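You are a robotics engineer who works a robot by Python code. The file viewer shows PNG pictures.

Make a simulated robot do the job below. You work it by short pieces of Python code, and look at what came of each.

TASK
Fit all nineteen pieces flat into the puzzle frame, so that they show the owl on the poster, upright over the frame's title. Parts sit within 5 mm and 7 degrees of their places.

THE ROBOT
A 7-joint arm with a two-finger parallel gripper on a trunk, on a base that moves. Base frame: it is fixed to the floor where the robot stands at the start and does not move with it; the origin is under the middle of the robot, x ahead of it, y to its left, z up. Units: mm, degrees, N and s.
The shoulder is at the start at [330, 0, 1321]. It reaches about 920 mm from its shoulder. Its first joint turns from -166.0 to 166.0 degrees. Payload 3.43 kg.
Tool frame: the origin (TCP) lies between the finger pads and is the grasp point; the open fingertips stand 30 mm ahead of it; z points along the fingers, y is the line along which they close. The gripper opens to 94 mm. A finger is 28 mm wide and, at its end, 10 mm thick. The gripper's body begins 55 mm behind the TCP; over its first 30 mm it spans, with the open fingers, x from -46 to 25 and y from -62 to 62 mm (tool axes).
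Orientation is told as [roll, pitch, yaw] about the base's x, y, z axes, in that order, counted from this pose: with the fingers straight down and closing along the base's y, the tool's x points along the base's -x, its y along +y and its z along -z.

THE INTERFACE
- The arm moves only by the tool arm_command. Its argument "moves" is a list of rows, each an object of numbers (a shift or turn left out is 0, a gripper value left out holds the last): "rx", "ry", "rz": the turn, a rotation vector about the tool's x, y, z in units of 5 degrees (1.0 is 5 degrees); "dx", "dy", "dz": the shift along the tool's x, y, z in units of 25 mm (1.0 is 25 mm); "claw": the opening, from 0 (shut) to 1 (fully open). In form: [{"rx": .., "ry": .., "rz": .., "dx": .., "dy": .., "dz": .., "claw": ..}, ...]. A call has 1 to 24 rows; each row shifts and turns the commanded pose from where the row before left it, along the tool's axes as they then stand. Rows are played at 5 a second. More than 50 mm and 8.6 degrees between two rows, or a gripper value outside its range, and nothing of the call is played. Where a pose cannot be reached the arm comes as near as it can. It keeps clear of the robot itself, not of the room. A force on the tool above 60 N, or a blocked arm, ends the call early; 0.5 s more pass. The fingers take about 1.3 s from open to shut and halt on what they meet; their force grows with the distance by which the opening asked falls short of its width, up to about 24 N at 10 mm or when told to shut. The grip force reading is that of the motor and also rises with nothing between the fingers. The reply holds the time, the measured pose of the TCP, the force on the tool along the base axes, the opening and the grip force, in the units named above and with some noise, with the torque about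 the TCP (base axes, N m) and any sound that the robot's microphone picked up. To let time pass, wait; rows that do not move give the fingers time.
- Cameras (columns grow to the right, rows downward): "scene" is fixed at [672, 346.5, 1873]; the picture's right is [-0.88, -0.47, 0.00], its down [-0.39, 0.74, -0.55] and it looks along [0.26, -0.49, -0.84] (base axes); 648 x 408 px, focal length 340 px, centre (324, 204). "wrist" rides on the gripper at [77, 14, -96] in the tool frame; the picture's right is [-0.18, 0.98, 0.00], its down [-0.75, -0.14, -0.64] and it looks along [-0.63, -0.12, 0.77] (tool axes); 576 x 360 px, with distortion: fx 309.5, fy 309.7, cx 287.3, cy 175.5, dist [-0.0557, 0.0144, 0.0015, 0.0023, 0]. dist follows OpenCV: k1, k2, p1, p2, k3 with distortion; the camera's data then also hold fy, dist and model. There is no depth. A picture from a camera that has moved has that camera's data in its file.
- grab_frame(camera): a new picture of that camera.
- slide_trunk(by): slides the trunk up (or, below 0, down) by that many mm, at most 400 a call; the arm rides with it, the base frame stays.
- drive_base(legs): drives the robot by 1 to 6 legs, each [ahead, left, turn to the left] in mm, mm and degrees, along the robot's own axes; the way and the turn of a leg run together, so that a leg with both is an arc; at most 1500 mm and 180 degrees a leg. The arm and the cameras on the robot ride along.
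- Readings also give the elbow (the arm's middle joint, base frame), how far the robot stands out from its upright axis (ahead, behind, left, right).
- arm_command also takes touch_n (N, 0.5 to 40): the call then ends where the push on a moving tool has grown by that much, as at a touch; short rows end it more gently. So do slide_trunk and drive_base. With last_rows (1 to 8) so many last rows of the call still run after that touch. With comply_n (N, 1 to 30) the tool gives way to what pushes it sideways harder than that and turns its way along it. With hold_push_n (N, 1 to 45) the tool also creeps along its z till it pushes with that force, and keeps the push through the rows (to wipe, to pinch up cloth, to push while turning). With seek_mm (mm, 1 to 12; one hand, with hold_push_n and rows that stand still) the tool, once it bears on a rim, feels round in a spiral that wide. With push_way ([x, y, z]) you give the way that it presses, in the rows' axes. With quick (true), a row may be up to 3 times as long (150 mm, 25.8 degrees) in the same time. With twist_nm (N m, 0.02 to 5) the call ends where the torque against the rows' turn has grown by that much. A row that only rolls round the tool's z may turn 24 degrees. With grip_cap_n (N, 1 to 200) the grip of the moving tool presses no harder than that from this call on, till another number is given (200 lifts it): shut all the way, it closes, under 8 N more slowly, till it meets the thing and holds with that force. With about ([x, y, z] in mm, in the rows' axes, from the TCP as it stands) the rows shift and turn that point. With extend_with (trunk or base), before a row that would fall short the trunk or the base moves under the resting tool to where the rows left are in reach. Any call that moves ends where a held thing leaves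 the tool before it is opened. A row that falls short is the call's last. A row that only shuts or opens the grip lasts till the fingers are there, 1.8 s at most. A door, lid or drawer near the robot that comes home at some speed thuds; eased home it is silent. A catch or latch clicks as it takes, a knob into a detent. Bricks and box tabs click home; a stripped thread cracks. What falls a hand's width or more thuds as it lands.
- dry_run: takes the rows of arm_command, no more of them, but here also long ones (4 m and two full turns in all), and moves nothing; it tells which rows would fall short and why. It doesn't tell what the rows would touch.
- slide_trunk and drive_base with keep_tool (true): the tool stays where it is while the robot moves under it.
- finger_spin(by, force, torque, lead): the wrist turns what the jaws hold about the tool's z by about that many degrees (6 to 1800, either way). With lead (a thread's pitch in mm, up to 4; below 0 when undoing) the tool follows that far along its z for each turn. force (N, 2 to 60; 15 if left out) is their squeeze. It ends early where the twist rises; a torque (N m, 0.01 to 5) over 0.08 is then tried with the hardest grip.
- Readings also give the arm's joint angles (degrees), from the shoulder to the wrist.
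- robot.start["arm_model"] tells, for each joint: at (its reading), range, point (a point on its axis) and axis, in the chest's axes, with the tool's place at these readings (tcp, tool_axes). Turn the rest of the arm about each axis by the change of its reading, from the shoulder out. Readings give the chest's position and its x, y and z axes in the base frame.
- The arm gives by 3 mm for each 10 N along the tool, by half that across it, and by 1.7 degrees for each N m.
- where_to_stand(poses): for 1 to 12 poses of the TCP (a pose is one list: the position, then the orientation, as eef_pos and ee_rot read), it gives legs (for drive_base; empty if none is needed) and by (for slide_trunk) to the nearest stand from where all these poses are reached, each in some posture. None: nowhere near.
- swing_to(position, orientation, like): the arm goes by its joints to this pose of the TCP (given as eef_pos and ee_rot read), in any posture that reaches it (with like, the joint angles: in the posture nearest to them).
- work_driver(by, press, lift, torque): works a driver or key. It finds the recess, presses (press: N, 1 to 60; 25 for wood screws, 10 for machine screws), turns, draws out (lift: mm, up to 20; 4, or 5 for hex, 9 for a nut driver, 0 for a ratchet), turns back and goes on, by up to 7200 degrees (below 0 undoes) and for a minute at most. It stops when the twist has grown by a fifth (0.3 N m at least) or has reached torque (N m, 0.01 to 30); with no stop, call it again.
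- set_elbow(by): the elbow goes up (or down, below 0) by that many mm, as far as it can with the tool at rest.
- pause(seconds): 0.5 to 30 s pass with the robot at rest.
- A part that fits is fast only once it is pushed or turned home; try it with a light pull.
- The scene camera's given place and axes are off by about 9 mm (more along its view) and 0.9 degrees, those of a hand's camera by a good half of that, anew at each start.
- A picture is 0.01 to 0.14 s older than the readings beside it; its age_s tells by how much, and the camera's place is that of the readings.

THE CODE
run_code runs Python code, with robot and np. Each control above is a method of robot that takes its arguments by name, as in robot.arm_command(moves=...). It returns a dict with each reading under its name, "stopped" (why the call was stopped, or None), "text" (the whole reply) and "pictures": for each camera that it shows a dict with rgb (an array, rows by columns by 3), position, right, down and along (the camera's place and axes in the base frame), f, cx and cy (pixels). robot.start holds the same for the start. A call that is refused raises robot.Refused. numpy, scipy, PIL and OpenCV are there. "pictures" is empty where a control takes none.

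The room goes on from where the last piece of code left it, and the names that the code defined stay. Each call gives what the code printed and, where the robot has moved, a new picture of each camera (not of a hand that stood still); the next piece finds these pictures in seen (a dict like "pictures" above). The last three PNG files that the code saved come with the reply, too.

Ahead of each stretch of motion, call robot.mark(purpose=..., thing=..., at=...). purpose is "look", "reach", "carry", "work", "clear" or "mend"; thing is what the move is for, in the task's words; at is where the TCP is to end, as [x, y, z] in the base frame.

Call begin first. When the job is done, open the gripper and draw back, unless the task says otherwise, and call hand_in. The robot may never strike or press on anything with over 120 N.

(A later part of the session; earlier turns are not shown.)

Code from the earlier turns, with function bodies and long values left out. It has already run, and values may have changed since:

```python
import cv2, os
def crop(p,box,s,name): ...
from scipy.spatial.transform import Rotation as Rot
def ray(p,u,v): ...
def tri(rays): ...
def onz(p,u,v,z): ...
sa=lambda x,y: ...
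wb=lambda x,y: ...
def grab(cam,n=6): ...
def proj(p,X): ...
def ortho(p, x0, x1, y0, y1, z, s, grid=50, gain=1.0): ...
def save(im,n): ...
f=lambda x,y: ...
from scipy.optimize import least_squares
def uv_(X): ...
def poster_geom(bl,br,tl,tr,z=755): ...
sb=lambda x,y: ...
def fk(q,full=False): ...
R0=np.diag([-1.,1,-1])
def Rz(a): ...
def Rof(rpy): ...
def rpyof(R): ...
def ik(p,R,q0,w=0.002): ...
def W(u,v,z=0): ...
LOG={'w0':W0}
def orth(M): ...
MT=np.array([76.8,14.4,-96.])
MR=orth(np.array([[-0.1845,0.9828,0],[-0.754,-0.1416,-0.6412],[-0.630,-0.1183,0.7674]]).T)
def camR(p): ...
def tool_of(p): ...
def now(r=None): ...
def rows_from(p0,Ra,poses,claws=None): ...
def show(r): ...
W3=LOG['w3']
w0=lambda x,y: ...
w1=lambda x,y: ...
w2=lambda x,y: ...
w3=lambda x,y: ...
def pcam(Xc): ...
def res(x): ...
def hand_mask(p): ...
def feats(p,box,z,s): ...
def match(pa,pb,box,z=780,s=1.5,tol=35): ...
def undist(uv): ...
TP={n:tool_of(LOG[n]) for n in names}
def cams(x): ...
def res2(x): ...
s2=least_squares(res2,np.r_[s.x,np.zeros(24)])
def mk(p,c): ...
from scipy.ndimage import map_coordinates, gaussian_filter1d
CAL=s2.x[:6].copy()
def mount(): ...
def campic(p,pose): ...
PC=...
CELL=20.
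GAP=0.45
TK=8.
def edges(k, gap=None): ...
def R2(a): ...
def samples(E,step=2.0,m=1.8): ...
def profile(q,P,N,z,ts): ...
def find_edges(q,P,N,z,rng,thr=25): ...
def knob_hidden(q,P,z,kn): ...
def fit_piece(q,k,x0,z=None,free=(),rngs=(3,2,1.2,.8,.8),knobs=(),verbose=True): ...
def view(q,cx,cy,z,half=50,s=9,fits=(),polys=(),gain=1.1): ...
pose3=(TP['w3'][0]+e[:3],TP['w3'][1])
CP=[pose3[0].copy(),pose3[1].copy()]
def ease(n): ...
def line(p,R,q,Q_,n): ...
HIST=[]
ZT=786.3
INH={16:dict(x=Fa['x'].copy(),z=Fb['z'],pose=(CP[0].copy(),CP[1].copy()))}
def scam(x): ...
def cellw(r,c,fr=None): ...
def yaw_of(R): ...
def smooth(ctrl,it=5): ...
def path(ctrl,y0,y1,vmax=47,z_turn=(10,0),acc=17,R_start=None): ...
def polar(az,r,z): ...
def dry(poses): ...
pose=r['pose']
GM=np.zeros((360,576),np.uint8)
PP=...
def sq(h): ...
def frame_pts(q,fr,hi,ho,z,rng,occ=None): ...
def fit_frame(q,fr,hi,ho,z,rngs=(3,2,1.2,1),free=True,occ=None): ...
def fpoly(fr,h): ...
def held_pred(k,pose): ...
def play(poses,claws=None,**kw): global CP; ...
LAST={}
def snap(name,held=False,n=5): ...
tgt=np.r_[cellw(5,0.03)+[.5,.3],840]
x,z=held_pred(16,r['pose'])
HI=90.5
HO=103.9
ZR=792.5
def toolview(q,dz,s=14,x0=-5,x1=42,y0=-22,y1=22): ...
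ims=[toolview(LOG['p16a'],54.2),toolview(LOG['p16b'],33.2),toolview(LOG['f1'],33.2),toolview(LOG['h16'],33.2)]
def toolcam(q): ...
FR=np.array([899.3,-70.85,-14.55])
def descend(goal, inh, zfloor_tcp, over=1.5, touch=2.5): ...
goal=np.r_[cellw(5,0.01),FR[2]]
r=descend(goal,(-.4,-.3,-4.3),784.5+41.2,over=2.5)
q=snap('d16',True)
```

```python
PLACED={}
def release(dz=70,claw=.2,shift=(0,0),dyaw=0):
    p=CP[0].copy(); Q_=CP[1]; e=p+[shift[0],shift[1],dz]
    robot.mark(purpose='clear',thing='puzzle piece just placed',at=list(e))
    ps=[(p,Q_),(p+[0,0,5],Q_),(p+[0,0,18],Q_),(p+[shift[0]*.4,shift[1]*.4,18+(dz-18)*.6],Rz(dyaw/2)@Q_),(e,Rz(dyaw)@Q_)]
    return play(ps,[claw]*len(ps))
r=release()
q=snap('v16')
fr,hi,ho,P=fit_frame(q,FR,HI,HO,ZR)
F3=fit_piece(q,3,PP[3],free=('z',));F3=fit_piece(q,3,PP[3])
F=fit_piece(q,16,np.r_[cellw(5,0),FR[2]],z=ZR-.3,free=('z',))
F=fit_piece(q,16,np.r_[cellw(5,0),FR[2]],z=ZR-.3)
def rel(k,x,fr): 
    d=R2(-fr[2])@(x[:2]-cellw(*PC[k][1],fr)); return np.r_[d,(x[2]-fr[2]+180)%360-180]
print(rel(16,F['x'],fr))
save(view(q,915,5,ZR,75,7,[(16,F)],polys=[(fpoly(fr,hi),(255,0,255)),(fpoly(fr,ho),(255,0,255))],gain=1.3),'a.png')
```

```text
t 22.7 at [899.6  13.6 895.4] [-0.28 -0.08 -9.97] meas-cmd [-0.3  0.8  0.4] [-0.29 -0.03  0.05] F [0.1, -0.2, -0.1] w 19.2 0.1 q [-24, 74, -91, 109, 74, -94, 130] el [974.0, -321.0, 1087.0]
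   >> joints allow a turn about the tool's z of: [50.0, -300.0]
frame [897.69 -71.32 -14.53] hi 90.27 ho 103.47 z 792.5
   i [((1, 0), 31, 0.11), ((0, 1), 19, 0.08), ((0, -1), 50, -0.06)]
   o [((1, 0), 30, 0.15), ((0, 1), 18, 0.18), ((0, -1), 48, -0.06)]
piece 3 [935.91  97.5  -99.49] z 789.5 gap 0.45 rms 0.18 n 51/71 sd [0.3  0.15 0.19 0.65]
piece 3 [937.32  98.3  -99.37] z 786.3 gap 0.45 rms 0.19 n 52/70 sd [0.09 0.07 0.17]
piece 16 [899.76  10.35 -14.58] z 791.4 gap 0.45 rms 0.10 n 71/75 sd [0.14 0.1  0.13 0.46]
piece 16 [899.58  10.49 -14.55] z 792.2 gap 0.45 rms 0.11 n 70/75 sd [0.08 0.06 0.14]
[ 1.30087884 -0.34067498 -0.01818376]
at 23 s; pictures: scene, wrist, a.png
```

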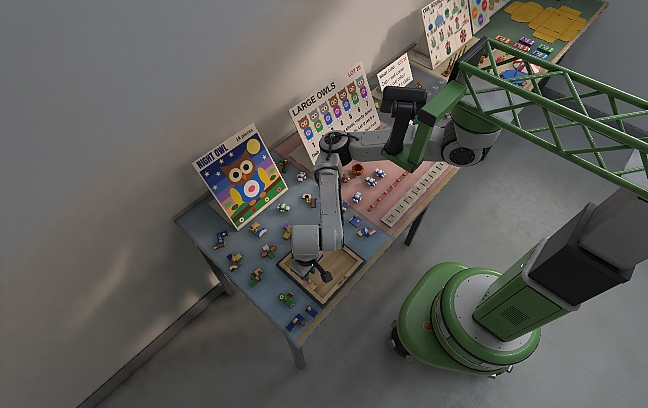

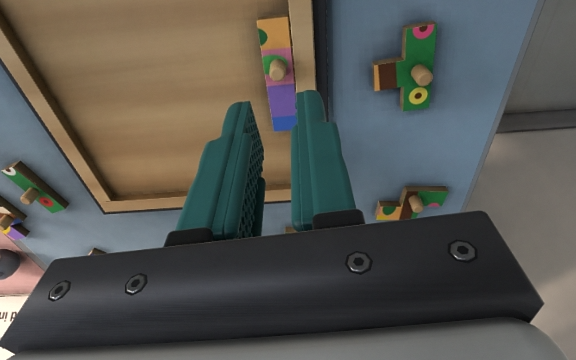

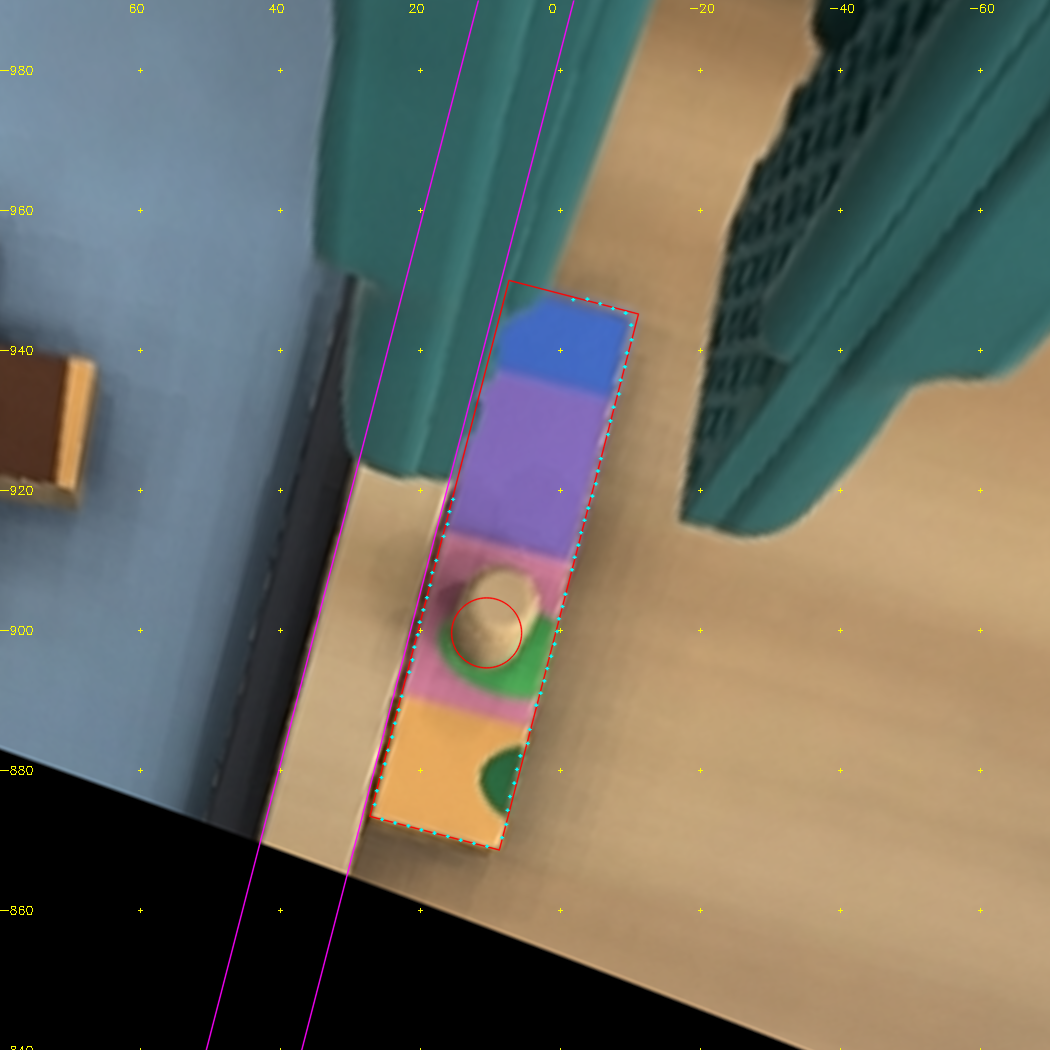

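```python
ZP=791.9
GEO=dict(HI=HI,HO=HO,ZR=ZR,ZP=ZP,ZT=ZT,GAP=GAP)
def cell_at(fr,X):
    d=(X-fr[:2])@R2(fr[2]); return np.floor(4.5-d[:,0]/CELL).astype(int),np.floor(4.5-d[:,1]/CELL).astype(int)
def inside_piece(k,x,P,m=0):
    d=(P-x[:2])@R2(x[2]); cs,(kr,kc)=PC[k]; h=np.zeros(len(P),bool)
    for r_,c_ in cs: h|=(abs(d[:,0]-(kr-r_)*CELL)<CELL/2+m)&(abs(d[:,1]-(kc-c_)*CELL)<CELL/2+m)
    return h
def observe(q,objs,rng,frame=True,held=None):
    # objs: {key:(k,x,zname)}
    c=np.array(q['position']); O=[]; kn=[x[:2] for k,x,zn in objs.values()]
    inf=[(k,x) for k,x,zn in objs.values() if zn=='ZP']
    def occl(P,z):
        h=knob_hidden(q,P,z,kn)
        if held is not None:
            k,x,zh=held
            for zz in(zh,zh-TK/2,zh-TK):
                if zz>z+.5: h|=inside_piece(k,x,P+(c[:2]-P)*(zz-z)/(c[2]-z),1.5)
        return h
    items=[(key,*samples(edges(k,0.),2.,2.3),x,zn,'GAP',-1) for key,(k,x,zn) in objs.items()]
    if frame:
        p,n=samples(sq(90.),3,3); items+=[('F',p-n*90,-n,FR,'ZR','HI',-1)]; p,n=samples(sq(103.),3,3); items+=[('F',p-n*103,n,FR,'ZR','HO',1)]
    for key,p,n,x,zn,gn,sg in items:
        z=GEO[zn]; P=x[:2]+(p+n*sg*GEO[gn])@R2(x[2]).T; N=n@R2(x[2]).T
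        vis=(np.c_[P,np.full(len(P),z)]-c)@np.array(q['along'])>.55*np.linalg.norm(np.c_[P,np.full(len(P),z)]-c,axis=1)
        if not vis.any(): continue
        p,n,P,N=p[vis],n[vis],P[vis],N[vis]
        off,ok,st=find_edges(q,P,N,z,rng,thr=14); ok&=~occl(P,z)
        dist=np.linalg.norm(np.c_[P,np.full(len(P),z)]-c,axis=1); px=dist/310
        wall=np.sum((c[:2]-P)*N,1)/(c[2]-z)*TK
        sig=.22*px*np.sqrt(1+(np.sum((c[:2]-P)*N,1)/(c[2]-z))**2)*np.where((wall>0.0)&(wall<2.3*px),3.,1.)/np.clip(st*px/35,.4,1)*2
        if zn in('ZP','ZR') and gn!='HO':
            adj=np.zeros(len(P),bool)
            for k2,x2 in inf: adj|=inside_piece(k2,x2,P+N*3.5)
            if zn=='ZP': adj|=(abs((P+N*3.5-FR[:2])@R2(FR[2]))>GEO['HI']).any(1)
            if rng>1.3: ok&=~adj
            ok&=~(adj&(abs(off)>.45)); sig=np.where(adj,sig*3,sig)
        if ok.sum()==0: continue
        X=P+N*off[:,None]; uv=proj(q,np.c_[X,np.full(len(X),z)])
        O.append(dict(key=key,p=p[ok],n=n[ok],d=undist(uv[ok]),sig=sig[ok],zn=zn,gn=gn,sg=sg,X=X[ok]))
    return O
def edge_res(o,cam,x,geo):
    D=o['d']@cam[1].T; X=cam[0][:2]+D[:,:2]*((geo[o['zn']]-cam[0][2])/D[:,2])[:,None]
    return np.sum(((X-x[:2])@R2(x[2])-o['p'])*o['n'],1)-o['sg']*geo[o['gn']]
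def rob(e): return np.sign(e)*np.sqrt(2*np.log1p(e*e/2))
def dpose(pose,e): return pose[0]+e[:3],Rot.from_rotvec(np.radians(e[3:])).as_matrix()@pose[1]
def camof(pose,cal):
    return pose[0]+pose[1]@(MT+cal[:3]),pose[1]@MR@Rot.from_rotvec(np.radians(cal[3:6])).as_matrix()
def bundle(pics,X0,gfree=(),calfree=False,frfree=False,rngs=(2.5,1.5,1.,.8),psig=(.8,.8,.55,.09,.09,.09),prior=None):
    # pics: list of dict(q,objs={key:(k,zname)},frame,held)
    global CAL,FR
    keys=list(X0); X={k:np.array(v,float) for k,v in X0.items()}; E=np.zeros((len(pics),6)); g0=dict(GEO); prior=prior or {}
    def unpack(v):
        i=0;E=v[:6*len(pics)].reshape(-1,6);i=6*len(pics); X={k:v[i+3*j:i+3*j+3] for j,k in enumerate(keys)}; i+=3*len(keys)
        geo=dict(GEO); geo.update({g:v[i+j] for j,g in enumerate(gfree)}); i+=len(gfree)
        cal=CAL; fr=FR
        if calfree: cal=v[i:i+8]; i+=8
        if frfree: fr=v[i:i+3]
        return E,X,geo,cal,fr
    v=np.concatenate([E.ravel()]+[X[k] for k in keys]+[[GEO[g] for g in gfree]]+([np.r_[CAL[:6],.68,-.41]] if calfree else [])+([FR] if frfree else []))
    for rng in rngs:
        OB=[]
        for j,pc in enumerate(pics):
            ps=dpose(pc['q']['pose'],E[j]); qq=campic(pc['q'],ps); h=None
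            if pc.get('held'): k,inh=pc['held']; h=(k,np.r_[(ps[0]+ps[1]@R0@np.r_[inh[0],inh[1],-inh[3]])[:2],yaw_of(ps[1])+inh[2]],ps[0][2]-inh[3])
            OB.append(observe(qq,{key:(k,X[key],zn) for key,(k,zn) in pc['objs'].items()},rng,pc.get('frame',True),h))
        sc=max(1,rng/.8)
        def fun(v):
            E,X,geo,cal,fr=unpack(v); o=[(E/np.array(psig)).ravel()]
            for j,pc in enumerate(pics):
                cam=camof(dpose(pc['q']['pose'],E[j]),cal)
                for ob in OB[j]: o.append(rob(edge_res(ob,cam,fr if ob['key']=='F' else X[ob['key']],geo)/ob['sig']/sc*2)/2*sc)
            for k in keys: o.append((X[k]-np.array(X0[k]))/np.array(prior.get(k,(5,5,5))))
            o.append([(geo[g]-g0[g])/2 for g in gfree])
            if calfree: o+= [res(cal),(cal[3:6]-s2.x[3:6])/.13]
            return np.concatenate(o)
        sol=least_squares(fun,v,max_nfev=25); v=sol.x; E,X,geo,cal,fr=unpack(v); GEO.update(geo); CAL=np.array(cal[:6]); FR=np.array(fr)
    sd=np.sqrt(np.diag(np.linalg.inv(sol.jac.T@sol.jac+1e-9*np.eye(len(v))))); n0=6*len(pics)
    return dict(poses=[dpose(pc['q']['pose'],E[j]) for j,pc in enumerate(pics)],E=E,X={k:np.array(x) for k,x in X.items()},OB=OB,sdE=sd[:n0].reshape(-1,6),sdX={k:sd[n0+3*j:n0+3*j+3] for j,k in enumerate(keys)},sdG=sd[n0+3*len(keys):])
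import time; t0=time.time()
LOG['w3c']=campic(W3,pose3); LOG['w3c']['mask']=hand_mask(W3)
for n,i in(('p16a',0),('p16b',1)): LOG[n]=campic(LOG[n],HIST[i][2]['pose'])
LOG['p16b']['mask']=GM
h16=(16,(-.4,-.3,-4.3,33.2)); T=lambda *ks:{k:(k,'ZT') for k in ks}
pics=[dict(q=LOG['f1'],objs=T(3,11,12,13),held=h16),dict(q=LOG['h16'],objs=T(3),held=h16),dict(q=LOG['d16'],objs=T(3),held=h16),dict(q=LOG['v16'],objs={**T(3,12),'in16':(16,'ZP')}),
      dict(q=LOG['w3c'],objs=T(15,16),frame=False),dict(q=LOG['p16a'],objs=T(15,16),frame=False),dict(q=LOG['p16b'],objs=T(15),frame=False)]
FR=np.array([898.5,-71.3,-14.55])
B=bundle(pics,{3:PP[3],11:PP[11],12:PP[12],13:PP[13],15:PP[15],16:(722.2,-819.3,-19),'in16':F['x']},gfree=('HI','HO','ZR','ZP','ZT','GAP'),calfree=True,frfree=True)
np.set_printoptions(suppress=True,linewidth=160)
print(time.time()-t0,GEO,CAL.round(2),FR.round(2),B['sdG'].round(2)); print(B['E'].round(2)); print(B['sdE'].round(2)); print({k:v.round(2) for k,v in B['X'].items()}); print(rel(16,B['X']['in16'],FR),B['sdX']['in16'])
for p in B['poses']: print(p[0].round(2),rpyof(p[1]).round(2))
```

```text
3.0369577407836914 {'HI': np.float64(90.37359888734652), 'HO': np.float64(103.6636489738347), 'ZR': np.float64(792.4612086748728), 'ZP': np.float64(792.0497073552328), 'ZT': np.float64(787.0052418496747), 'GAP': np.float64(0.5411166369040035)} [-4.2   3.19  0.67 -0.55  0.13 -0.28] [898.76 -70.99 -14.52] [0.27 0.31 0.74 0.79 0.63 0.03 0.36 0.2  0.58 0.06 0.07 0.07 0.18 0.1  0.57 0.51 0.1 ]
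[[-0.05  0.41 -0.2  -0.02  0.06 -0.02]
 [-0.51 -0.4  -0.36 -0.    0.01 -0.  ]
 [ 0.05 -0.74  0.23 -0.02 -0.04 -0.01]
 [ 0.57  0.6   0.19 -0.05 -0.02  0.04]
 [-0.05 -0.17 -0.11  0.01 -0.02  0.  ]
 [-0.24  0.26  0.02  0.06 -0.03 -0.02]
 [ 0.32 -0.07  0.18  0.    0.    0.02]]
[[0.44 0.43 0.29 0.05 0.06 0.06]
 [0.42 0.4  0.24 0.06 0.08 0.07]
 [0.43 0.4  0.25 0.06 0.08 0.07]
 [0.42 0.41 0.27 0.06 0.07 0.06]
 [0.48 0.48 0.32 0.08 0.09 0.07]
 [0.47 0.47 0.29 0.08 0.08 0.07]
 [0.49 0.47 0.33 0.08 0.08 0.08]]
{3: array([937.56,  98.59, -99.37]), 11: array([ 949.02, -309.77,   89.62]), 12: array([ 930.33, -249.43,   90.5 ]), 13: array([ 871.64, -296.51,  -14.89]), 15: array([ 760.78, -761.67,  -93.69]), 16: array([ 721.66, -819.08,  -19.05]), 'in16': array([900.27,  10.86, -14.54])}
[ 0.94057445 -0.38361115 -0.02102782] [0.5324017  0.44364763 0.19160645]
[847.47 -28.06 903.15] [-0.38  0.14 -9.51]
[899.16   8.76 838.96] [-0.3  -0.14 -9.93]
[899.98  12.1  825.16] [-0.32 -0.2  -9.94]
[900.21  14.21 895.56] [-0.33 -0.11 -9.92]
[ 734.01 -825.2   889.38] [  0.17   0.1  -13.99]
[ 721.11 -821.04  840.52] [  0.23   0.07 -14.03]
[ 722.02 -819.81  819.98] [ -0.15  -0.2  -14.11]
at 23 s; pictures: none, as the robot has not moved
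```

```python
GEO['GAP']=.52; GAP=.52; GEO['HI']=90.42; ZT=GEO['ZT']; ZP=GEO['ZP']; ZR=GEO['ZR']; HI=GEO['HI']; HO=GEO['HO']
PLACED[16]=B['X']['in16']
for k in (3,11,12,13,15): PP[k]=tuple(B['X'][k])
def wrap(a): return (a+180)%360-180
def knob_clear(k,rho,others,w=19.):
    best=99
    for j in others:
        d=np.array([PC[k][1][0]-PC[j][1][0],PC[k][1][1]-PC[j][1][1]])*CELL; d=abs(d@R2(rho))
        dx=max(d[0]-14,0); dy=max(d[1]-w,4.5-d[1],0); best=min(best,np.hypot(dx,dy)-5.2)
    return best
def vis_sd(k,rho):
    qq=toolcam(LOG['h16']); p,n=samples(edges(k),2,2.3); P=p@R2(-rho).T; N=n@R2(-rho).T; uv=proj(qq,np.c_[P,np.full(len(P),-33.)])
    ok=(uv[:,1]>5)&(map_coordinates(cv2.dilate(GM,np.ones((5,5),np.uint8)),[uv[:,1],uv[:,0]],order=0,mode='nearest')==0)
    A=np.array([N[:,0],N[:,1],np.radians(1)*(P[:,0]*N[:,1]-P[:,1]*N[:,0])]).T; Cv=np.linalg.inv(A[ok].T@A[ok]+np.diag([.02,1.5,.02]))*.25**2*2
    return np.sqrt(np.max(np.einsum('ij,jk,ik->i',A,Cv,A))),int(ok.sum())
def options(k,others=None):
    others=list(PLACED) if others is None else others
    print('piece',k,'yaw',round(PP[k][2]),'turn',round(wrap(FR[2]-PP[k][2])))
    print('  '+' '.join('[%d pick %d place %d clr %.0f sd %.2f]'%(rho,wrap(PP[k][2]+rho),wrap(FR[2]+rho),min(knob_clear(k,rho,others),20),vis_sd(k,rho)[0]) for rho in range(-180,180,15)))
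options(15)
# pieces 17 and 18 from the earlier pictures
for k,g,n in((18,(1066,-906,-148),'w2'),(17,(658,-767,170),'w0')):
    qq=campic(LOG[n],TP[n]); qq['mask']=hand_mask(LOG[n]); save(view(qq,g[0],g[1],ZT,60,6),'a.png' if k==18 else 'b.png')
```

```text
piece 15 yaw -94 turn 79
  [-180 pick 86 place 165 clr 20 sd 0.13] [-165 pick 101 place -179 clr 17 sd 0.14] [-150 pick 116 place -164 clr 16 sd 0.15] [-135 pick 131 place -149 clr 18 sd 0.20] [-120 pick 146 place -134 clr 20 sd 0.28] [-105 pick 161 place -119 clr 20 sd 0.17] [-90 pick 176 place -104 clr 17 sd 0.16] [-75 pick -168 place -89 clr 16 sd 0.14] [-60 pick -153 place -74 clr 19 sd 0.13] [-45 pick -138 place -59 clr 20 sd 0.14] [-30 pick -123 place -44 clr 20 sd 0.14] [-15 pick -108 place -29 clr 20 sd 0.12] [0 pick -93 place -14 clr 20 sd 0.12] [15 pick -78 place 0 clr 17 sd 0.15] [30 pick -63 place 15 clr 16 sd 0.19] [45 pick -48 place 30 clr 18 sd 0.19] [60 pick -33 place 45 clr 20 sd 0.19] [75 pick -18 place 60 clr 20 sd 0.16] [90 pick -3 place 75 clr 17 sd 0.14] [105 pick 11 place 90 clr 16 sd 0.13] [120 pick 26 place 105 clr 19 sd 0.10] [135 pick 41 place 120 clr 20 sd 0.12] [150 pick 56 place 135 clr 20 sd 0.14] [165 pick 71 place 150 clr 20 sd 0.13]
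at 23 s; pictures: a.png, b.png
```

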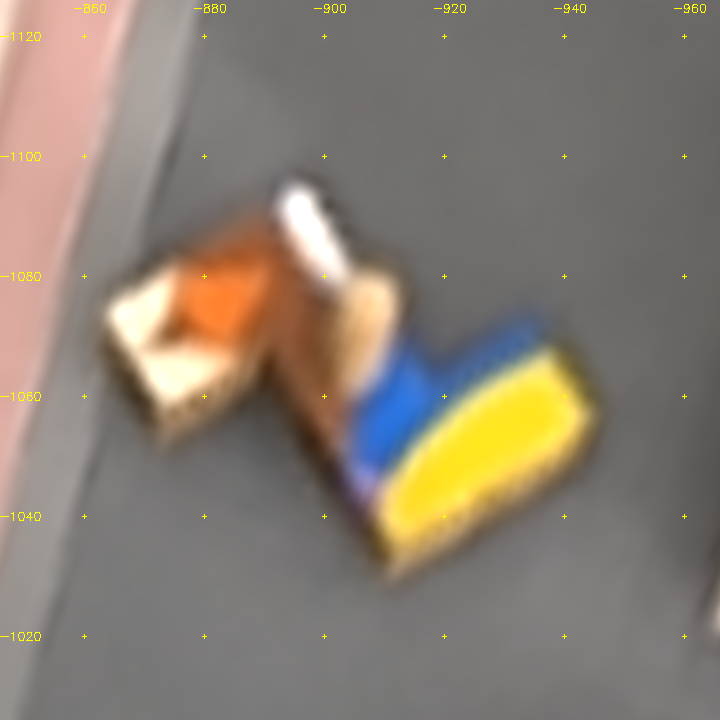

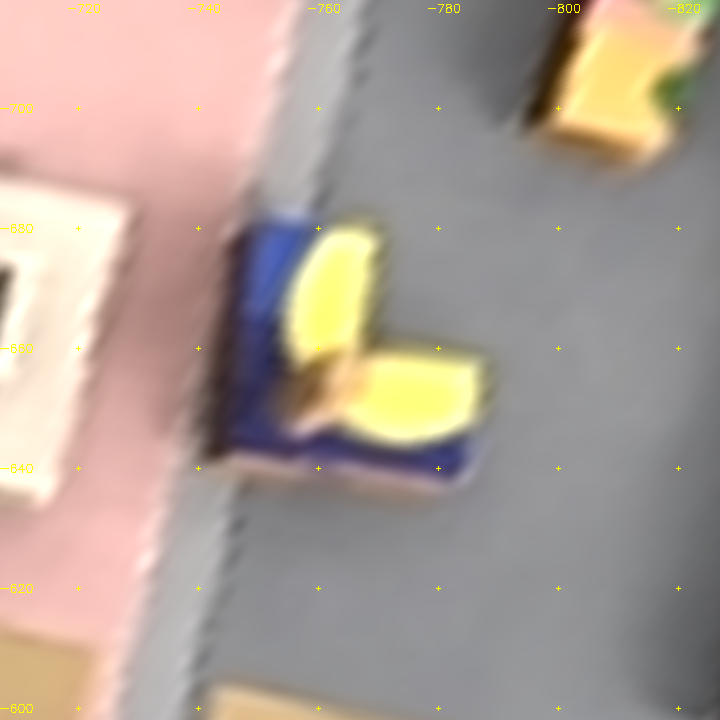

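```python
PP[18]=(1065,-904,123); PP[17]=(651,-757,174)
GLUE=np.array([846.7,-773.])
def hand_pts(k=None,rho=0):
    P=[(x,y,z) for x in(-14,14) for y in(-22,0,22) for z in(30,10)]+[(x,y,z) for x in(-14,14) for y in(-28,0,28) for z in(-10,-40)]
    P+=[(x,y,z) for x in np.linspace(-46,25,5) for y in np.linspace(-62,62,9) for z in(-55,-85)]
    P+=[(77+x,14+y,-96+z) for x in(-25,0,28) for y in(-25,0,25) for z in(15,-35)]
    if k is not None:
        for a,b,n in edges(k):
            for e in(a,b): v=R2(-rho)@e; P.append((-v[0],v[1],41.5))
    return np.array(P,float)
def glue_clear(poses,k=None,rho=0):
    H=hand_pts(k,rho); best=999
    for (p,R),(p2,R_2) in zip(poses[:-1],poses[1:]):
        for a in(0,.33,.67,1):
            X=p+(p2-p)*a+H@R.T; d=np.linalg.norm(X[:,:2]-GLUE,axis=1)
            for rad,top in((15,896),(25,845)): best=min(best,np.min(np.hypot(np.maximum(d-rad,0),np.maximum(X[:,2]-top,0))))
    return round(best,1)
def cyaw(): return yaw_of(CP[1])
k=15; pre=np.r_[PP[k][:2],ZT+55]
ctrl=[CP[0],polar(15,400,930),polar(-25,385,950),polar(-55,365,965),pre+[-3,0,95],pre]
ps=path(ctrl,cyaw(),-7,vmax=49.6,acc=20); dry(ps); print(glue_clear(ps),np.array([p for p,_ in ps])[-8:].round())
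```

```text
22 rows: every row is in reach
25.7 [[ 926. -641.  956.]
 [ 891. -676.  959.]
 [ 854. -708.  960.]
 [ 813. -736.  955.]
 [ 773. -755.  934.]
 [ 760. -761.  888.]
 [ 760. -762.  855.]
 [ 761. -762.  842.]]
at 23 s; pictures: scene, wrist
```

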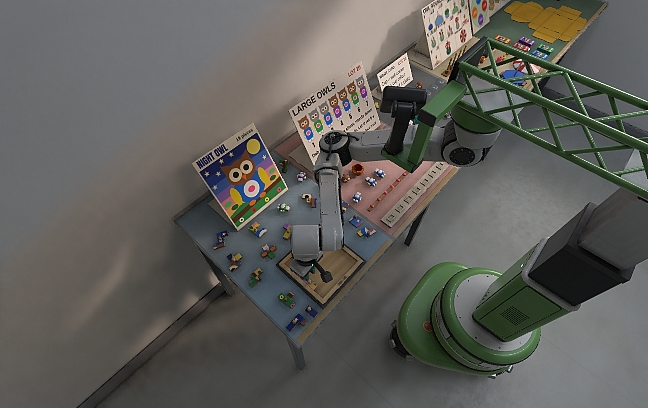

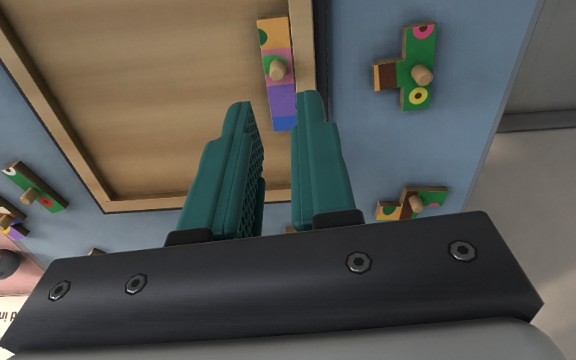

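```python
ctrl=[CP[0],polar(15,400,930),polar(-25,385,955),polar(-55,360,972),pre+[-12,0,110],pre+[0,0,25],pre]
ps=path(ctrl,cyaw(),-7,vmax=49.6,acc=18); print(len(ps),glue_clear(ps))
robot.mark(purpose='reach',thing='F-shaped puzzle piece with a star',at=list(np.r_[PP[k][:2],ZT+32.5]))
r=play(ps,[.23]*len(ps))
def look_piece(k,name=None,also=()):
    q=snap(name or 'p%da'%k); F=fit_piece(q,k,PP[k],z=ZT,rngs=(4,3,2,1.2,.8))
    B=bundle([dict(q=q,objs={k:(k,'ZT'),**{j:(j,'ZT') for j in also}},frame=False)],{k:F['x'],**{j:PP[j] for j in also}},rngs=(1.2,.8,.8),psig=(.01,.01,.5,.07,.07,.01))
    pose=B['poses'][0]; PP[k]=tuple(B['X'][k]); LAST['r']['pose']=pose; CP[0]=pose[0].copy(); LAST['zsd']=B['sdE'][0][2]
    print('piece at',B['X'][k].round(2),'dz',B['E'][0].round(2),'sd z',B['sdE'][0][2].round(2),'offset',(B['X'][k][:2]-pose[0][:2]).round(2),'rho',round(wrap(yaw_of(pose[1])-PP[k][2]),2))
    qq=campic(q,pose); LOG[name or 'p%da'%k]=qq
    save(view(qq,PP[k][0],PP[k][1],ZT,55,7,[(k,dict(x=B['X'][k],pts=np.vstack([o['X'] for o in B['OB'][0]])))],gain=1.2),'a.png')
look_piece(15)
```

```text
23 25.7
t 27.7 at [ 760.  -762.5  843. ] [-0.1   0.   -7.53] meas-cmd [-0.8 -0.8  1. ] [-0.1   0.02 -0.53] F [-0.7, 0.2, -0.8] w 21.2 0.0 q [118, 76, -111, 137, 65, -86, 16] el [422.0, -716.0, 1084.0]
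   >> joints allow a turn about the tool's z of: [170.0, -210.0]
piece 15 [ 761.42 -760.59  -93.68] z 787.0 gap 0.52 rms 0.14 n 76/79 sd [0.05 0.06 0.12]
piece at [ 761.2  -760.54  -93.65] dz [ 0.   -0.   -0.53  0.01 -0.   -0.  ] sd z 0.27 offset [1.24 1.98] rho 86.12
at 28 s; pictures: scene, wrist, a.png
```

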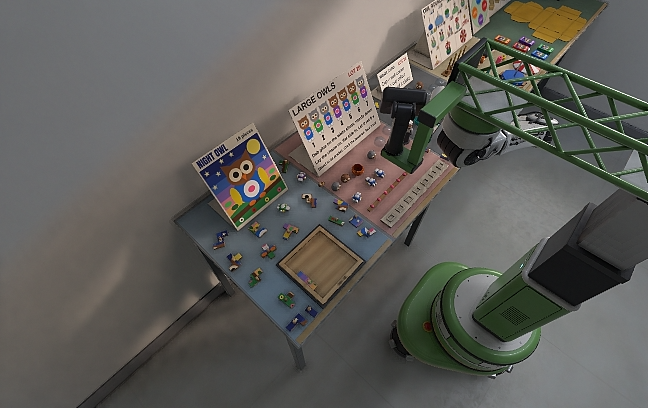

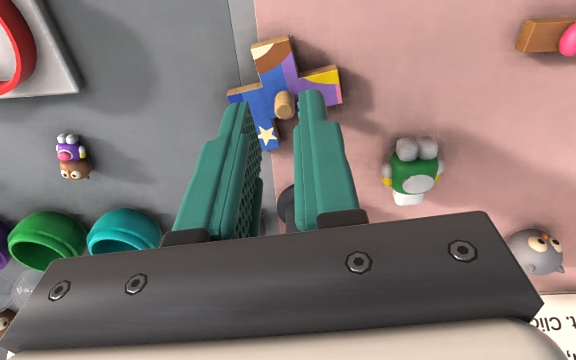

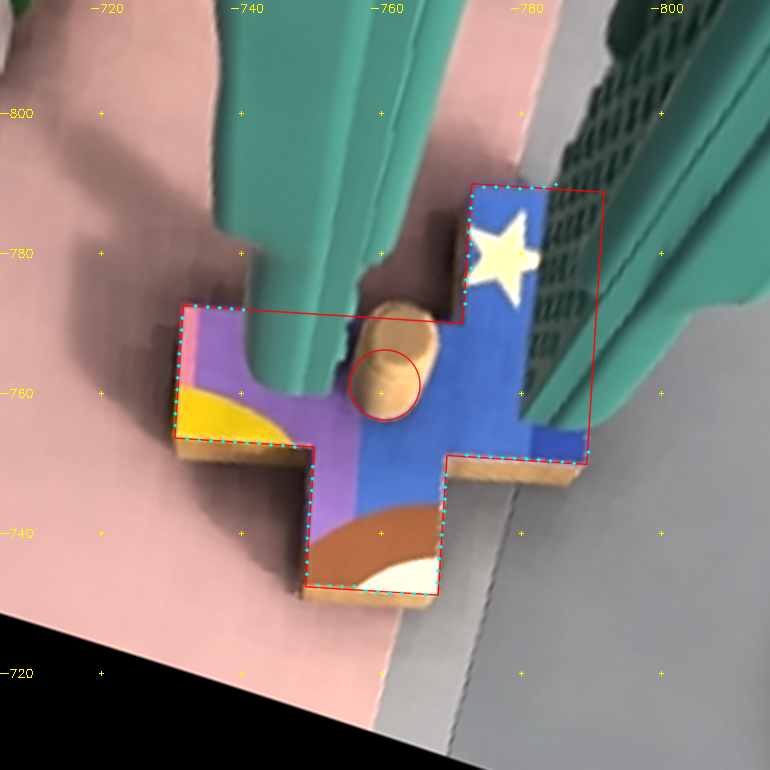

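```python
YC=-0.3
def grasp(k,claw=.23,h=32.7,xo=0.):
    y=yaw_of(LAST['r']['pose'][1]); tgt=np.r_[np.array(PP[k][:2])-R2(y)@np.array([xo,YC]),ZT+h]; Q_=CP[1]; p=CP[0].copy()
    mid=np.r_[p[:2]+(tgt[:2]-p[:2])*.8,p[2]+(tgt[2]-p[2])*.3]; m2=np.r_[tgt[:2],p[2]+(tgt[2]-p[2])*.75]
    r=play([(mid,Q_),(m2,Q_),(tgt,Q_),(tgt,Q_),(tgt,Q_)],[claw]*4+[0])
    q=snap('p%db'%k,True); rho=wrap(y-PP[k][2]); zr=r['pose'][0][2]-ZT
    qq=toolcam(q); F=fit_piece(qq,k,[xo,YC,-rho],z=-h,rngs=(2,1.2,.8,.8),free=('z',))
    zs=np.array([h,zr,-F['z']]); ws=1/np.array([.55,.55,max(F['sd'][-1]*1.3,.3)])**2; zh=float(zs@ws/ws.sum())
    F=fit_piece(qq,k,F['x'],z=-zh,rngs=(1.2,.8,.8)); INH[k]=np.r_[F['x'],zh]
    print('in hand',INH[k].round(2),'expected yaw',round(-rho,2),'heights',zs.round(2))
    save(view(qq,0,0,-zh,55,7,[(k,F)],gain=1.2),'a.png'); return r
r=grasp(15)
```

```text
t 29.4 at [ 761.1 -759.9  820.6] [-0.13 -0.04 -7.02] meas-cmd [-0.1  0.3  0.9] [-0.14 -0.02 -0.02] F [0.0, 0.0, -0.7] w 9.0 23.7 q [118, 74, -114, 135, 61, -85, 15] el [423.0, -711.0, 1070.0]
   >> mean force: [-0.19, 0.09, -0.03]
   >> joints allow a turn about the tool's z of: [170.0, -210.0]
piece 15 [  1.78   0.02 -86.71] z -33.2 gap 0.52 rms 0.15 n 45/49 sd [0.16 0.07 0.18 0.31]
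piece 15 [  1.78   0.03 -86.73] z -33.2 gap 0.52 rms 0.15 n 43/49 sd [0.07 0.07 0.18]
in hand [  1.78   0.03 -86.73  33.18] expected yaw -86.12 heights [32.7  33.6  33.22]
at 29 s; pictures: scene, wrist, a.png
```

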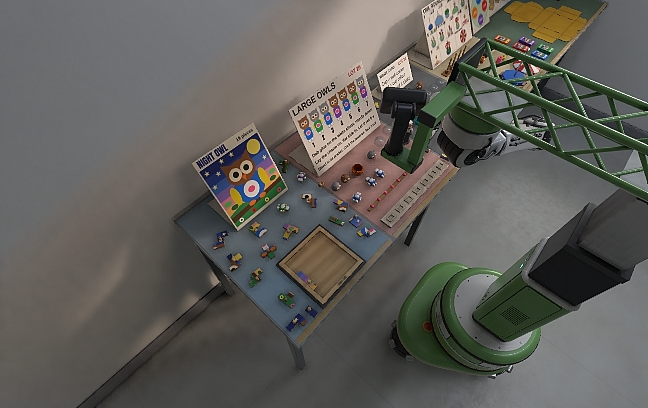

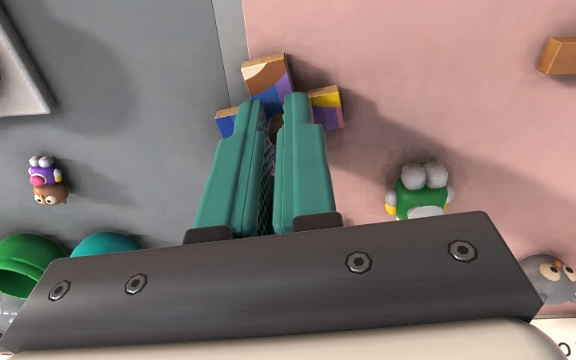

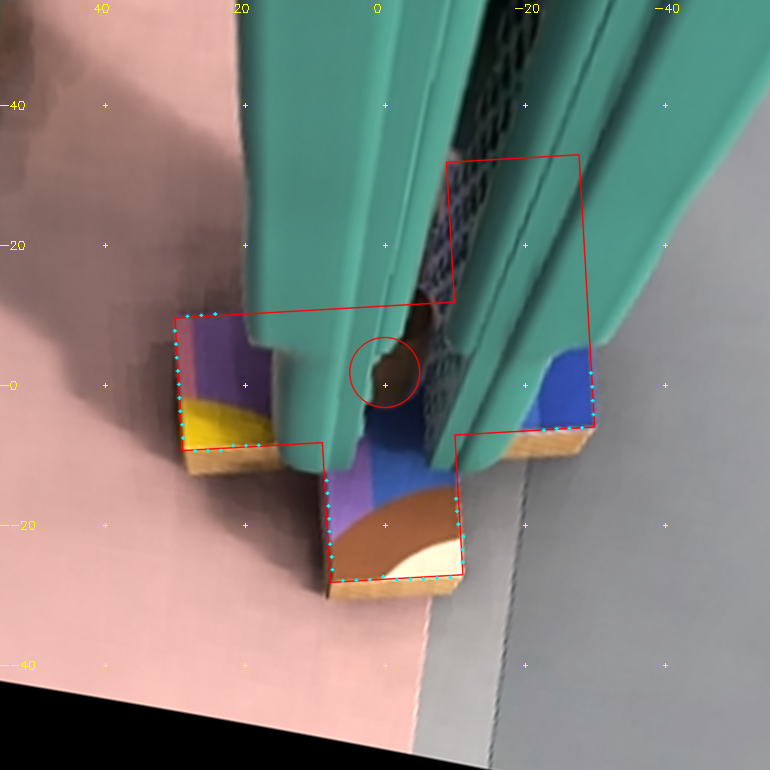

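```python
qa=LOG['p15a']; qb=LOG['p15b']
A=np.hstack([ortho(qa,735,785,-665,-615,783,8,10),ortho(qb,735,785,-665,-615,783,8,10)])
Bm=np.hstack([ortho(qa,725,775,-910,-860,783,8,10),ortho(qb,725,775,-910,-860,783,8,10)])
save(np.vstack([A,Bm]),'a.png'); print(qa['pose'][0],qb['pose'][0],rpyof(qa['pose'][1]),rpyof(qb['pose'][1]),qa['age_s'],qb['age_s'])
for h in HIST[-2:]: print(h[2]['eef_pos'],h[3].round(1),h[2]['joint angles'],h[2]['chest position'],(fk(h[2]['joint angles'])[0]).round(1))
```

```text
[ 759.95204791 -762.51692916  842.42621047] [ 761.09185889 -759.9368034   820.6053943 ] [-0.08645457  0.00460133 -7.52902755] [-0.13217109 -0.03845929 -7.02031697] 0.046 0.053
[759.9, -761.6, 842.7] [ 760.  -763.4  843.2] [118.2, 75.8, -111.3, 136.7, 64.8, -86.5, 15.9] [632.6, -422.6, 1188.4] [ 202.4 -299.6 -345.5]
[761.8, -759.5, 821.3] [ 760.4 -760.4  819.9] [118.3, 74.0, -114.5, 135.2, 61.3, -85.1, 15.1] [632.6, -422.6, 1188.4] [ 202.3 -297.  -367.7]
at 29 s; pictures: a.png
```

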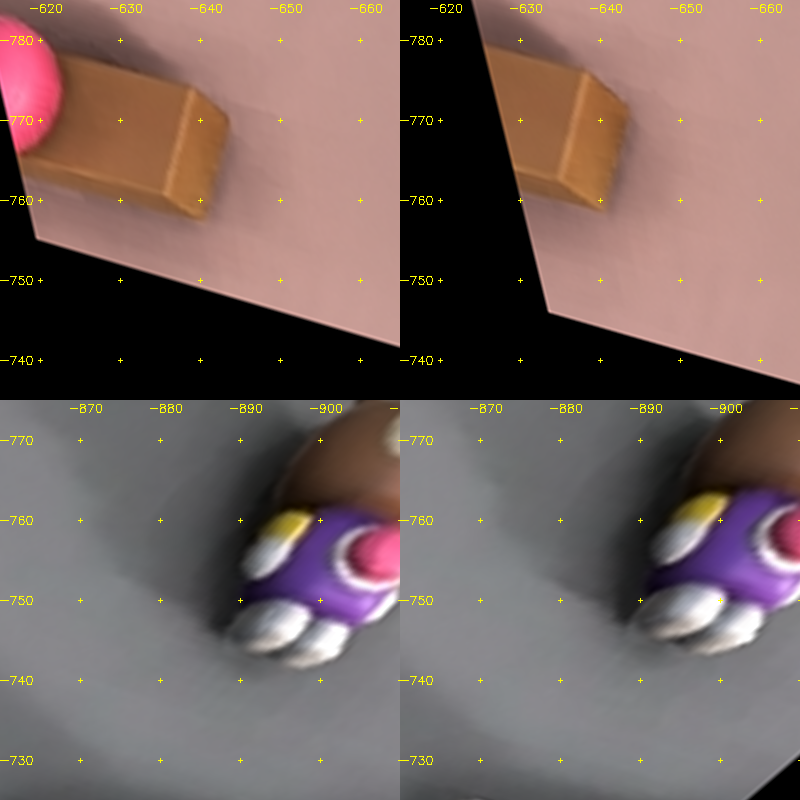

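```python
YC=0.
def goal_pose(k,off=(0,0,0),fr=None):
    fr=FR if fr is None else fr; return np.r_[cellw(*PC[k][1],fr)+R2(fr[2])@np.array(off[:2]),fr[2]+off[2]]
def tool_for(k,x,near=0):
    I=INH[k]; ty=x[2]-I[2]; ty=near+wrap(ty-near); return x[:2]-R2(ty)@I[:2],ty
def hover_target(k,off,near,up=4.5):
    xy,ty=tool_for(k,goal_pose(k,off),near); return np.r_[xy,ZR+up+TK+INH[k][3]],ty
def locate(name,k=None,held=True,new=(),show_=True,half=75,s=7):
    q=snap(name,held); objs={j:(j,'ZP') for j in PLACED}; X0={j:PLACED[j] for j in PLACED}; prior={j:(.25,.25,.25) for j in PLACED}
    for j in new: prior[j]=(2,2,2)
    for j in LM:
        objs['t%d'%j]=(j,'ZT'); X0['t%d'%j]=np.array(LM[j]); prior['t%d'%j]=(.25,.25,.2)
    B=bundle([dict(q=q,objs=objs,held=(k,INH[k]) if held else None)],X0,prior=prior,rngs=(3,2,1.2,.8,.8),psig=(1.2,1.2,.6,.09,.09,.09))
    pose=B['poses'][0]; qq=campic(q,pose); LOG[name]=qq; LAST['r']['pose']=pose; CP[0]=pose[0].copy(); LAST['B']=B
    print('located',pose[0].round(2),rpyof(pose[1]).round(2),'shift',B['E'][0].round(2),'sd',B['sdE'][0].round(2),'vs cmd',(pose[0]-LAST['r']['cmd']).round(2),round(wrap(yaw_of(pose[1])-cyaw()),2))
    seen_={}
    for o in B['OB'][0]: seen_[o['key']]=seen_.get(o['key'],0)+len(o['p'])
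    for j in PLACED:
        if seen_.get(j,0)>8:
            if j in new or np.abs(B['X'][j]-PLACED[j]).max()>.2: print('   piece',j,'n',seen_[j],rel(j,B['X'][j],FR).round(2),'was',rel(j,PLACED[j],FR).round(2),'sd',B['sdX'][j].round(2))
            PLACED[j]=B['X'][j]
    polys=[(fpoly(FR,HI),(255,0,255)),(fpoly(FR,HO),(255,0,255)),([(a,a) for o in B['OB'][0] for a in o['X']],(0,255,255))]
    if held:
        F=fit_piece(toolcam(q),k,INH[k][:3],z=-INH[k][3],rngs=(1.2,.8,.8),verbose=False); print('   in hand now',F['x'].round(2),'n',F['n'],'rms %.2f'%F['rms'],'was',INH[k].round(2)); LAST['inh']=F['x']
        x=held_world(k); print('   held piece vs slot',rel(k,x,FR).round(2),'top above placed tops %.1f'%(pose[0][2]-INH[k][3]-ZP))
        polys.append(([(x[:2]+R2(x[2])@a,x[:2]+R2(x[2])@b) for a,b,n in edges(k)],(255,255,0)))
    if show_:
        c=cellw(*PC[k][1]); im=view(qq,c[0],c[1],ZP,half,s,[(j,dict(x=PLACED[j])) for j in PLACED],polys[:2]+polys[3:],gain=1.3)
        for o in B['OB'][0]:
            for X in o['X']: cv2.circle(im,(int((c[1]+half-X[1])*s),int((c[0]+half-X[0])*s)),1,(0,255,255),-1)
        save(im,'a.png')
def held_world(k):
    p,R=LAST['r']['pose']; I=INH[k]; return np.r_[(p+R@R0@np.r_[I[0],I[1],-I[3]])[:2],yaw_of(R)+I[2]]
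LM={j:PP[j] for j in (3,11,12,13)}
k=15; hv,ty=hover_target(k,(1.5,-1.2,0),72)
ctrl=[CP[0],CP[0]+[0,0,40],CP[0]+[-12,0,150],polar(-55,360,980),polar(-20,385,950),polar(25,440,905),hv+[0,0,55],hv]
ps=path(ctrl,cyaw(),ty,vmax=49.6,acc=18,z_turn=(60,15)); dry(ps); print(glue_clear([tuple(CP)]+ps,k,-INH[k][2]),np.array([p for p,_ in ps])[-6:].round())
```

```text
24 rows: every row is in reach
25.6 [[ 994. -156.  901.]
 [ 975. -113.  898.]
 [ 956.  -69.  893.]
 [ 937.  -29.  877.]
 [ 934.  -21.  850.]
 [ 934.  -21.  838.]]
at 29 s; pictures: scene, wrist
```

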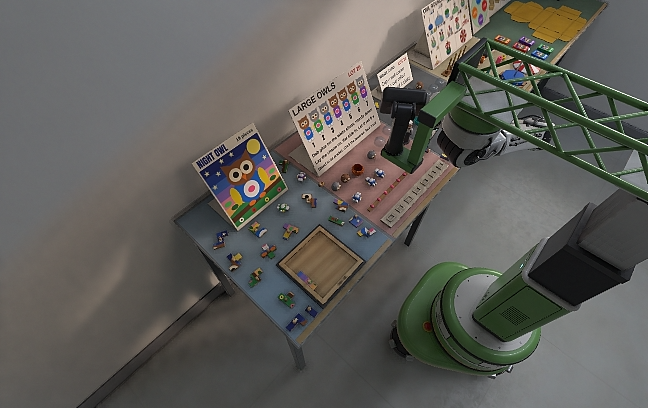

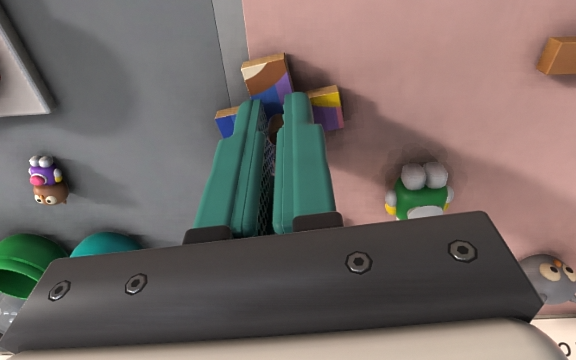

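```python
robot.mark(purpose='carry',thing='F-shaped puzzle piece with a star',at=list(hv-[0,0,12.5]))
r=play(ps); cmd=r['cmd'].copy()
locate('h15x',15,show_=False)
r=play([(CP[0].copy(),CP[1])]*2); r['cmd']=cmd
locate('h15',15)
```

```text
t 34.7 at [936.3 -22.5 836.9] [ 0.13  0.27 71.82] meas-cmd [ 2.5 -1.4 -1.3] [-0.22  0.21 -0.39] F [-0.4, 0.0, -0.8] w 8.9 24.0 q [-18, 72, -100, 108, 71, -87, 42] el [983.0, -363.0, 1075.0]
   >> joints allow a turn about the tool's z of: [140.0, -220.0]
located [936.9  -23.19 836.47] [ 0.25  0.31 71.8 ] shift [ 0.64 -0.68 -0.39  0.    0.12 -0.02] sd [0.12 0.12 0.07 0.07 0.06 0.05] vs cmd [ 3.11 -2.03 -1.67] -0.41
   piece 16 n 49 [ 0.76  0.04 -0.06] was [ 0.94 -0.38 -0.02] sd [0.1 0.1 0.2]
   in hand now [  1.69   0.08 -86.53] n 46 rms 0.10 was [  1.78   0.03 -86.73  33.18]
   held piece vs slot [ 4.87 -2.56 -0.41] top above placed tops 11.2
t 35.1 at [936.2 -22.7 837.1] [ 0.14  0.28 71.76] meas-cmd [-0.7  0.5  0.6] [-0.22  0.22 -0.45] F [-0.1, -0.3, 0.7] w 8.9 23.9 q [-18, 72, -100, 108, 71, -87, 43] el [983.0, -363.0, 1075.0]
   >> mean force: [0.1, -0.23, -0.03]
   >> joints allow a turn about the tool's z of: [140.0, -220.0]
located [936.82 -23.34 836.73] [ 0.24  0.33 71.74] shift [ 0.61 -0.62 -0.33 -0.02  0.11 -0.01] sd [0.12 0.13 0.06 0.07 0.06 0.05] vs cmd [ 3.02 -2.18 -1.41] -0.46
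   in hand now [  1.69   0.08 -86.51] n 47 rms 0.10 was [  1.78   0.03 -86.73  33.18]
   held piece vs slot [ 4.84 -2.73 -0.46] top above placed tops 11.5
at 35 s; pictures: scene, wrist, a.png
```

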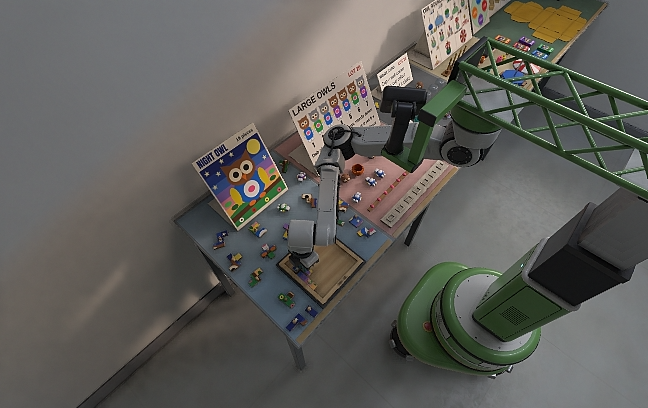

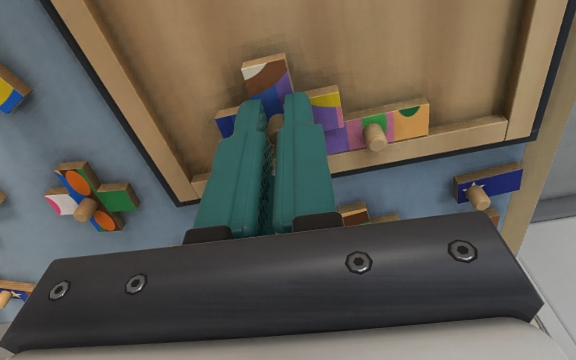

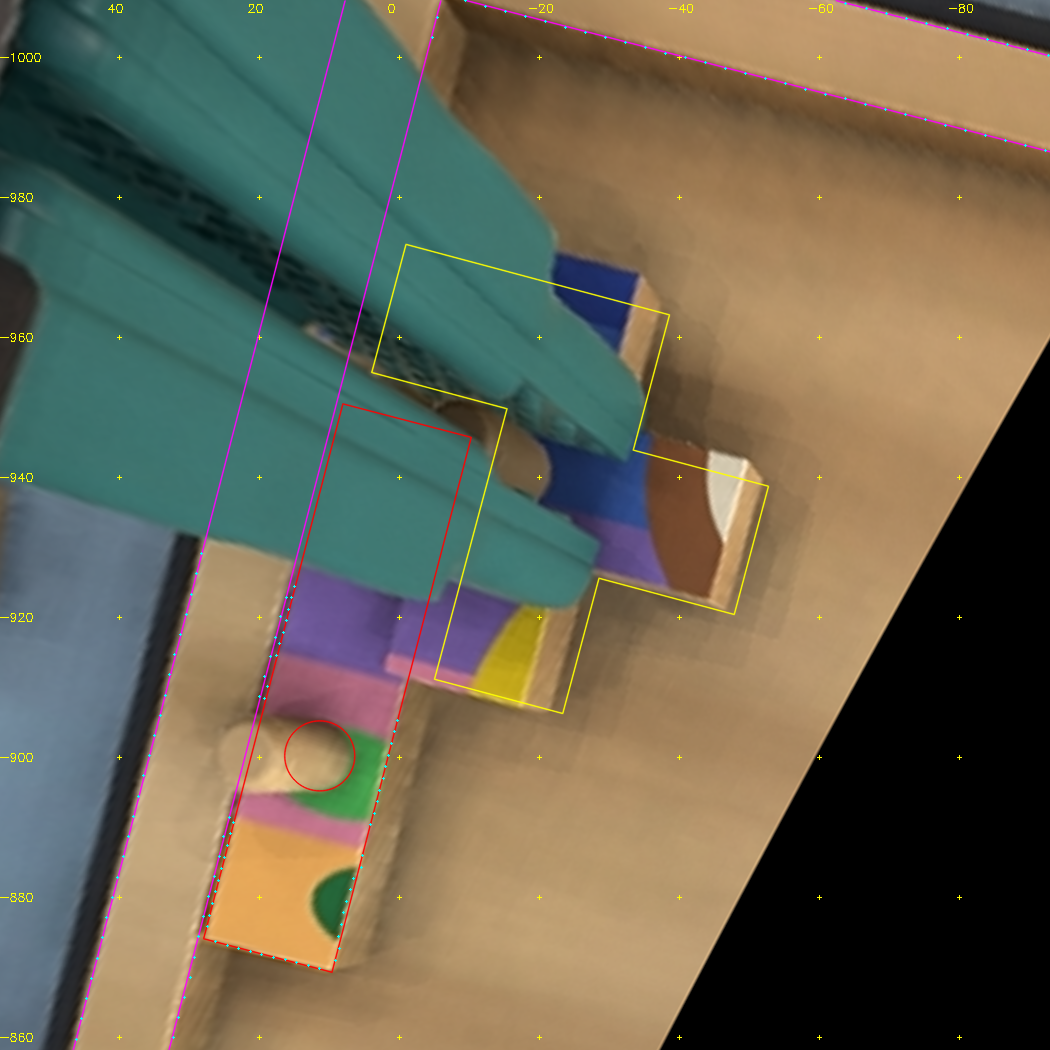

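```python
def insert(k,entry=(0,0,0),goal=(0,0,0),over=1.6,touch=2.5,stop_above=None):
    pm,Rm=LAST['r']['pose']; y=yaw_of(Rm); zh=INH[k][3]
    exy,ey=tool_for(k,goal_pose(k,entry),y); gxy,gy=tool_for(k,goal_pose(k,goal),y)
    Qe=Rz(ey-y)@CP[1]; Qg=Rz(gy-y)@CP[1]; zf=ZP+zh; z=CP[0][2]; ze=zf+TK+.4   # ze: underside level with the rim
    print('correction',(exy-CP[0][:2]).round(2),round(ey-y,2),'above entry %.1f'%(z-ze))
    ps=[(np.r_[exy,z-min(.8,max(z-ze-1,0)*.3)],Qe)]
    if stop_above is not None:
        ps+=[(np.r_[exy,a],Qe) for a in np.linspace(ps[0][0][2],ze+stop_above,3)[1:]]
        return play(ps)
    while ps[-1][0][2]>ze+3.5: ps.append((np.r_[exy,ps[-1][0][2]-3],Qe))
    for zz,a in((ze+.5,0),(ze-1.2,0),(ze-3,0),(ze-4.8,.55),(zf+2,1),(zf+1,1),(zf,1),(zf-over/2,1),(zf-over,1)):
        if zz<ps[-1][0][2]-.2: ps.append((np.r_[exy+(gxy-exy)*a,zz],Qe if a<.5 else Qg))
    r=play(ps,touch_n=touch); return r
INH[15][:3]=LAST['inh']
r=insert(15,(1.5,-1.2,0),(0,0,0))
locate('d15',15)
```

```text
correction [-2.95  2.25] 0.25 above entry 3.1
t 37.6 at [930.6 -17.4 824.8] [ 0.13  0.23 72.2 ] meas-cmd [-2.1  2.1  1.1] [-0.18  0.19 -0.26] F [0.5, 0.0, 1.0] w 8.9 23.9 q [-19, 71, -100, 107, 69, -86, 42] el [979.0, -355.0, 1065.0]
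   >> joints allow a turn about the tool's z of: [150.0, -220.0]
   >> stopped in row 10: the force on the tool changed by as much as was asked; the commanded pose now lies on the row's line, as far along as the tool got
STOPPED stopped in row 10: the force on the tool changed by as much as was asked; the commanded pose now lies on the row's line, as far along as the tool got
located [931.55 -18.55 825.28] [ 0.23  0.28 72.24] shift [ 0.97 -1.12  0.51 -0.01  0.12  0.04] sd [0.11 0.11 0.05 0.07 0.06 0.05] vs cmd [-1.16  1.    1.65] -0.22
   piece 16 n 45 [ 0.45  0.24 -0.13] was [ 0.73  0.11 -0.07] sd [0.2 0.1 0.2]
   in hand now [  1.68   0.01 -86.42] n 48 rms 0.11 was [  1.69   0.08 -86.51  33.18]
   held piece vs slot [-1.53  0.52  0.24] top above placed tops 0.0
at 38 s; pictures: scene, wrist, a.png
```

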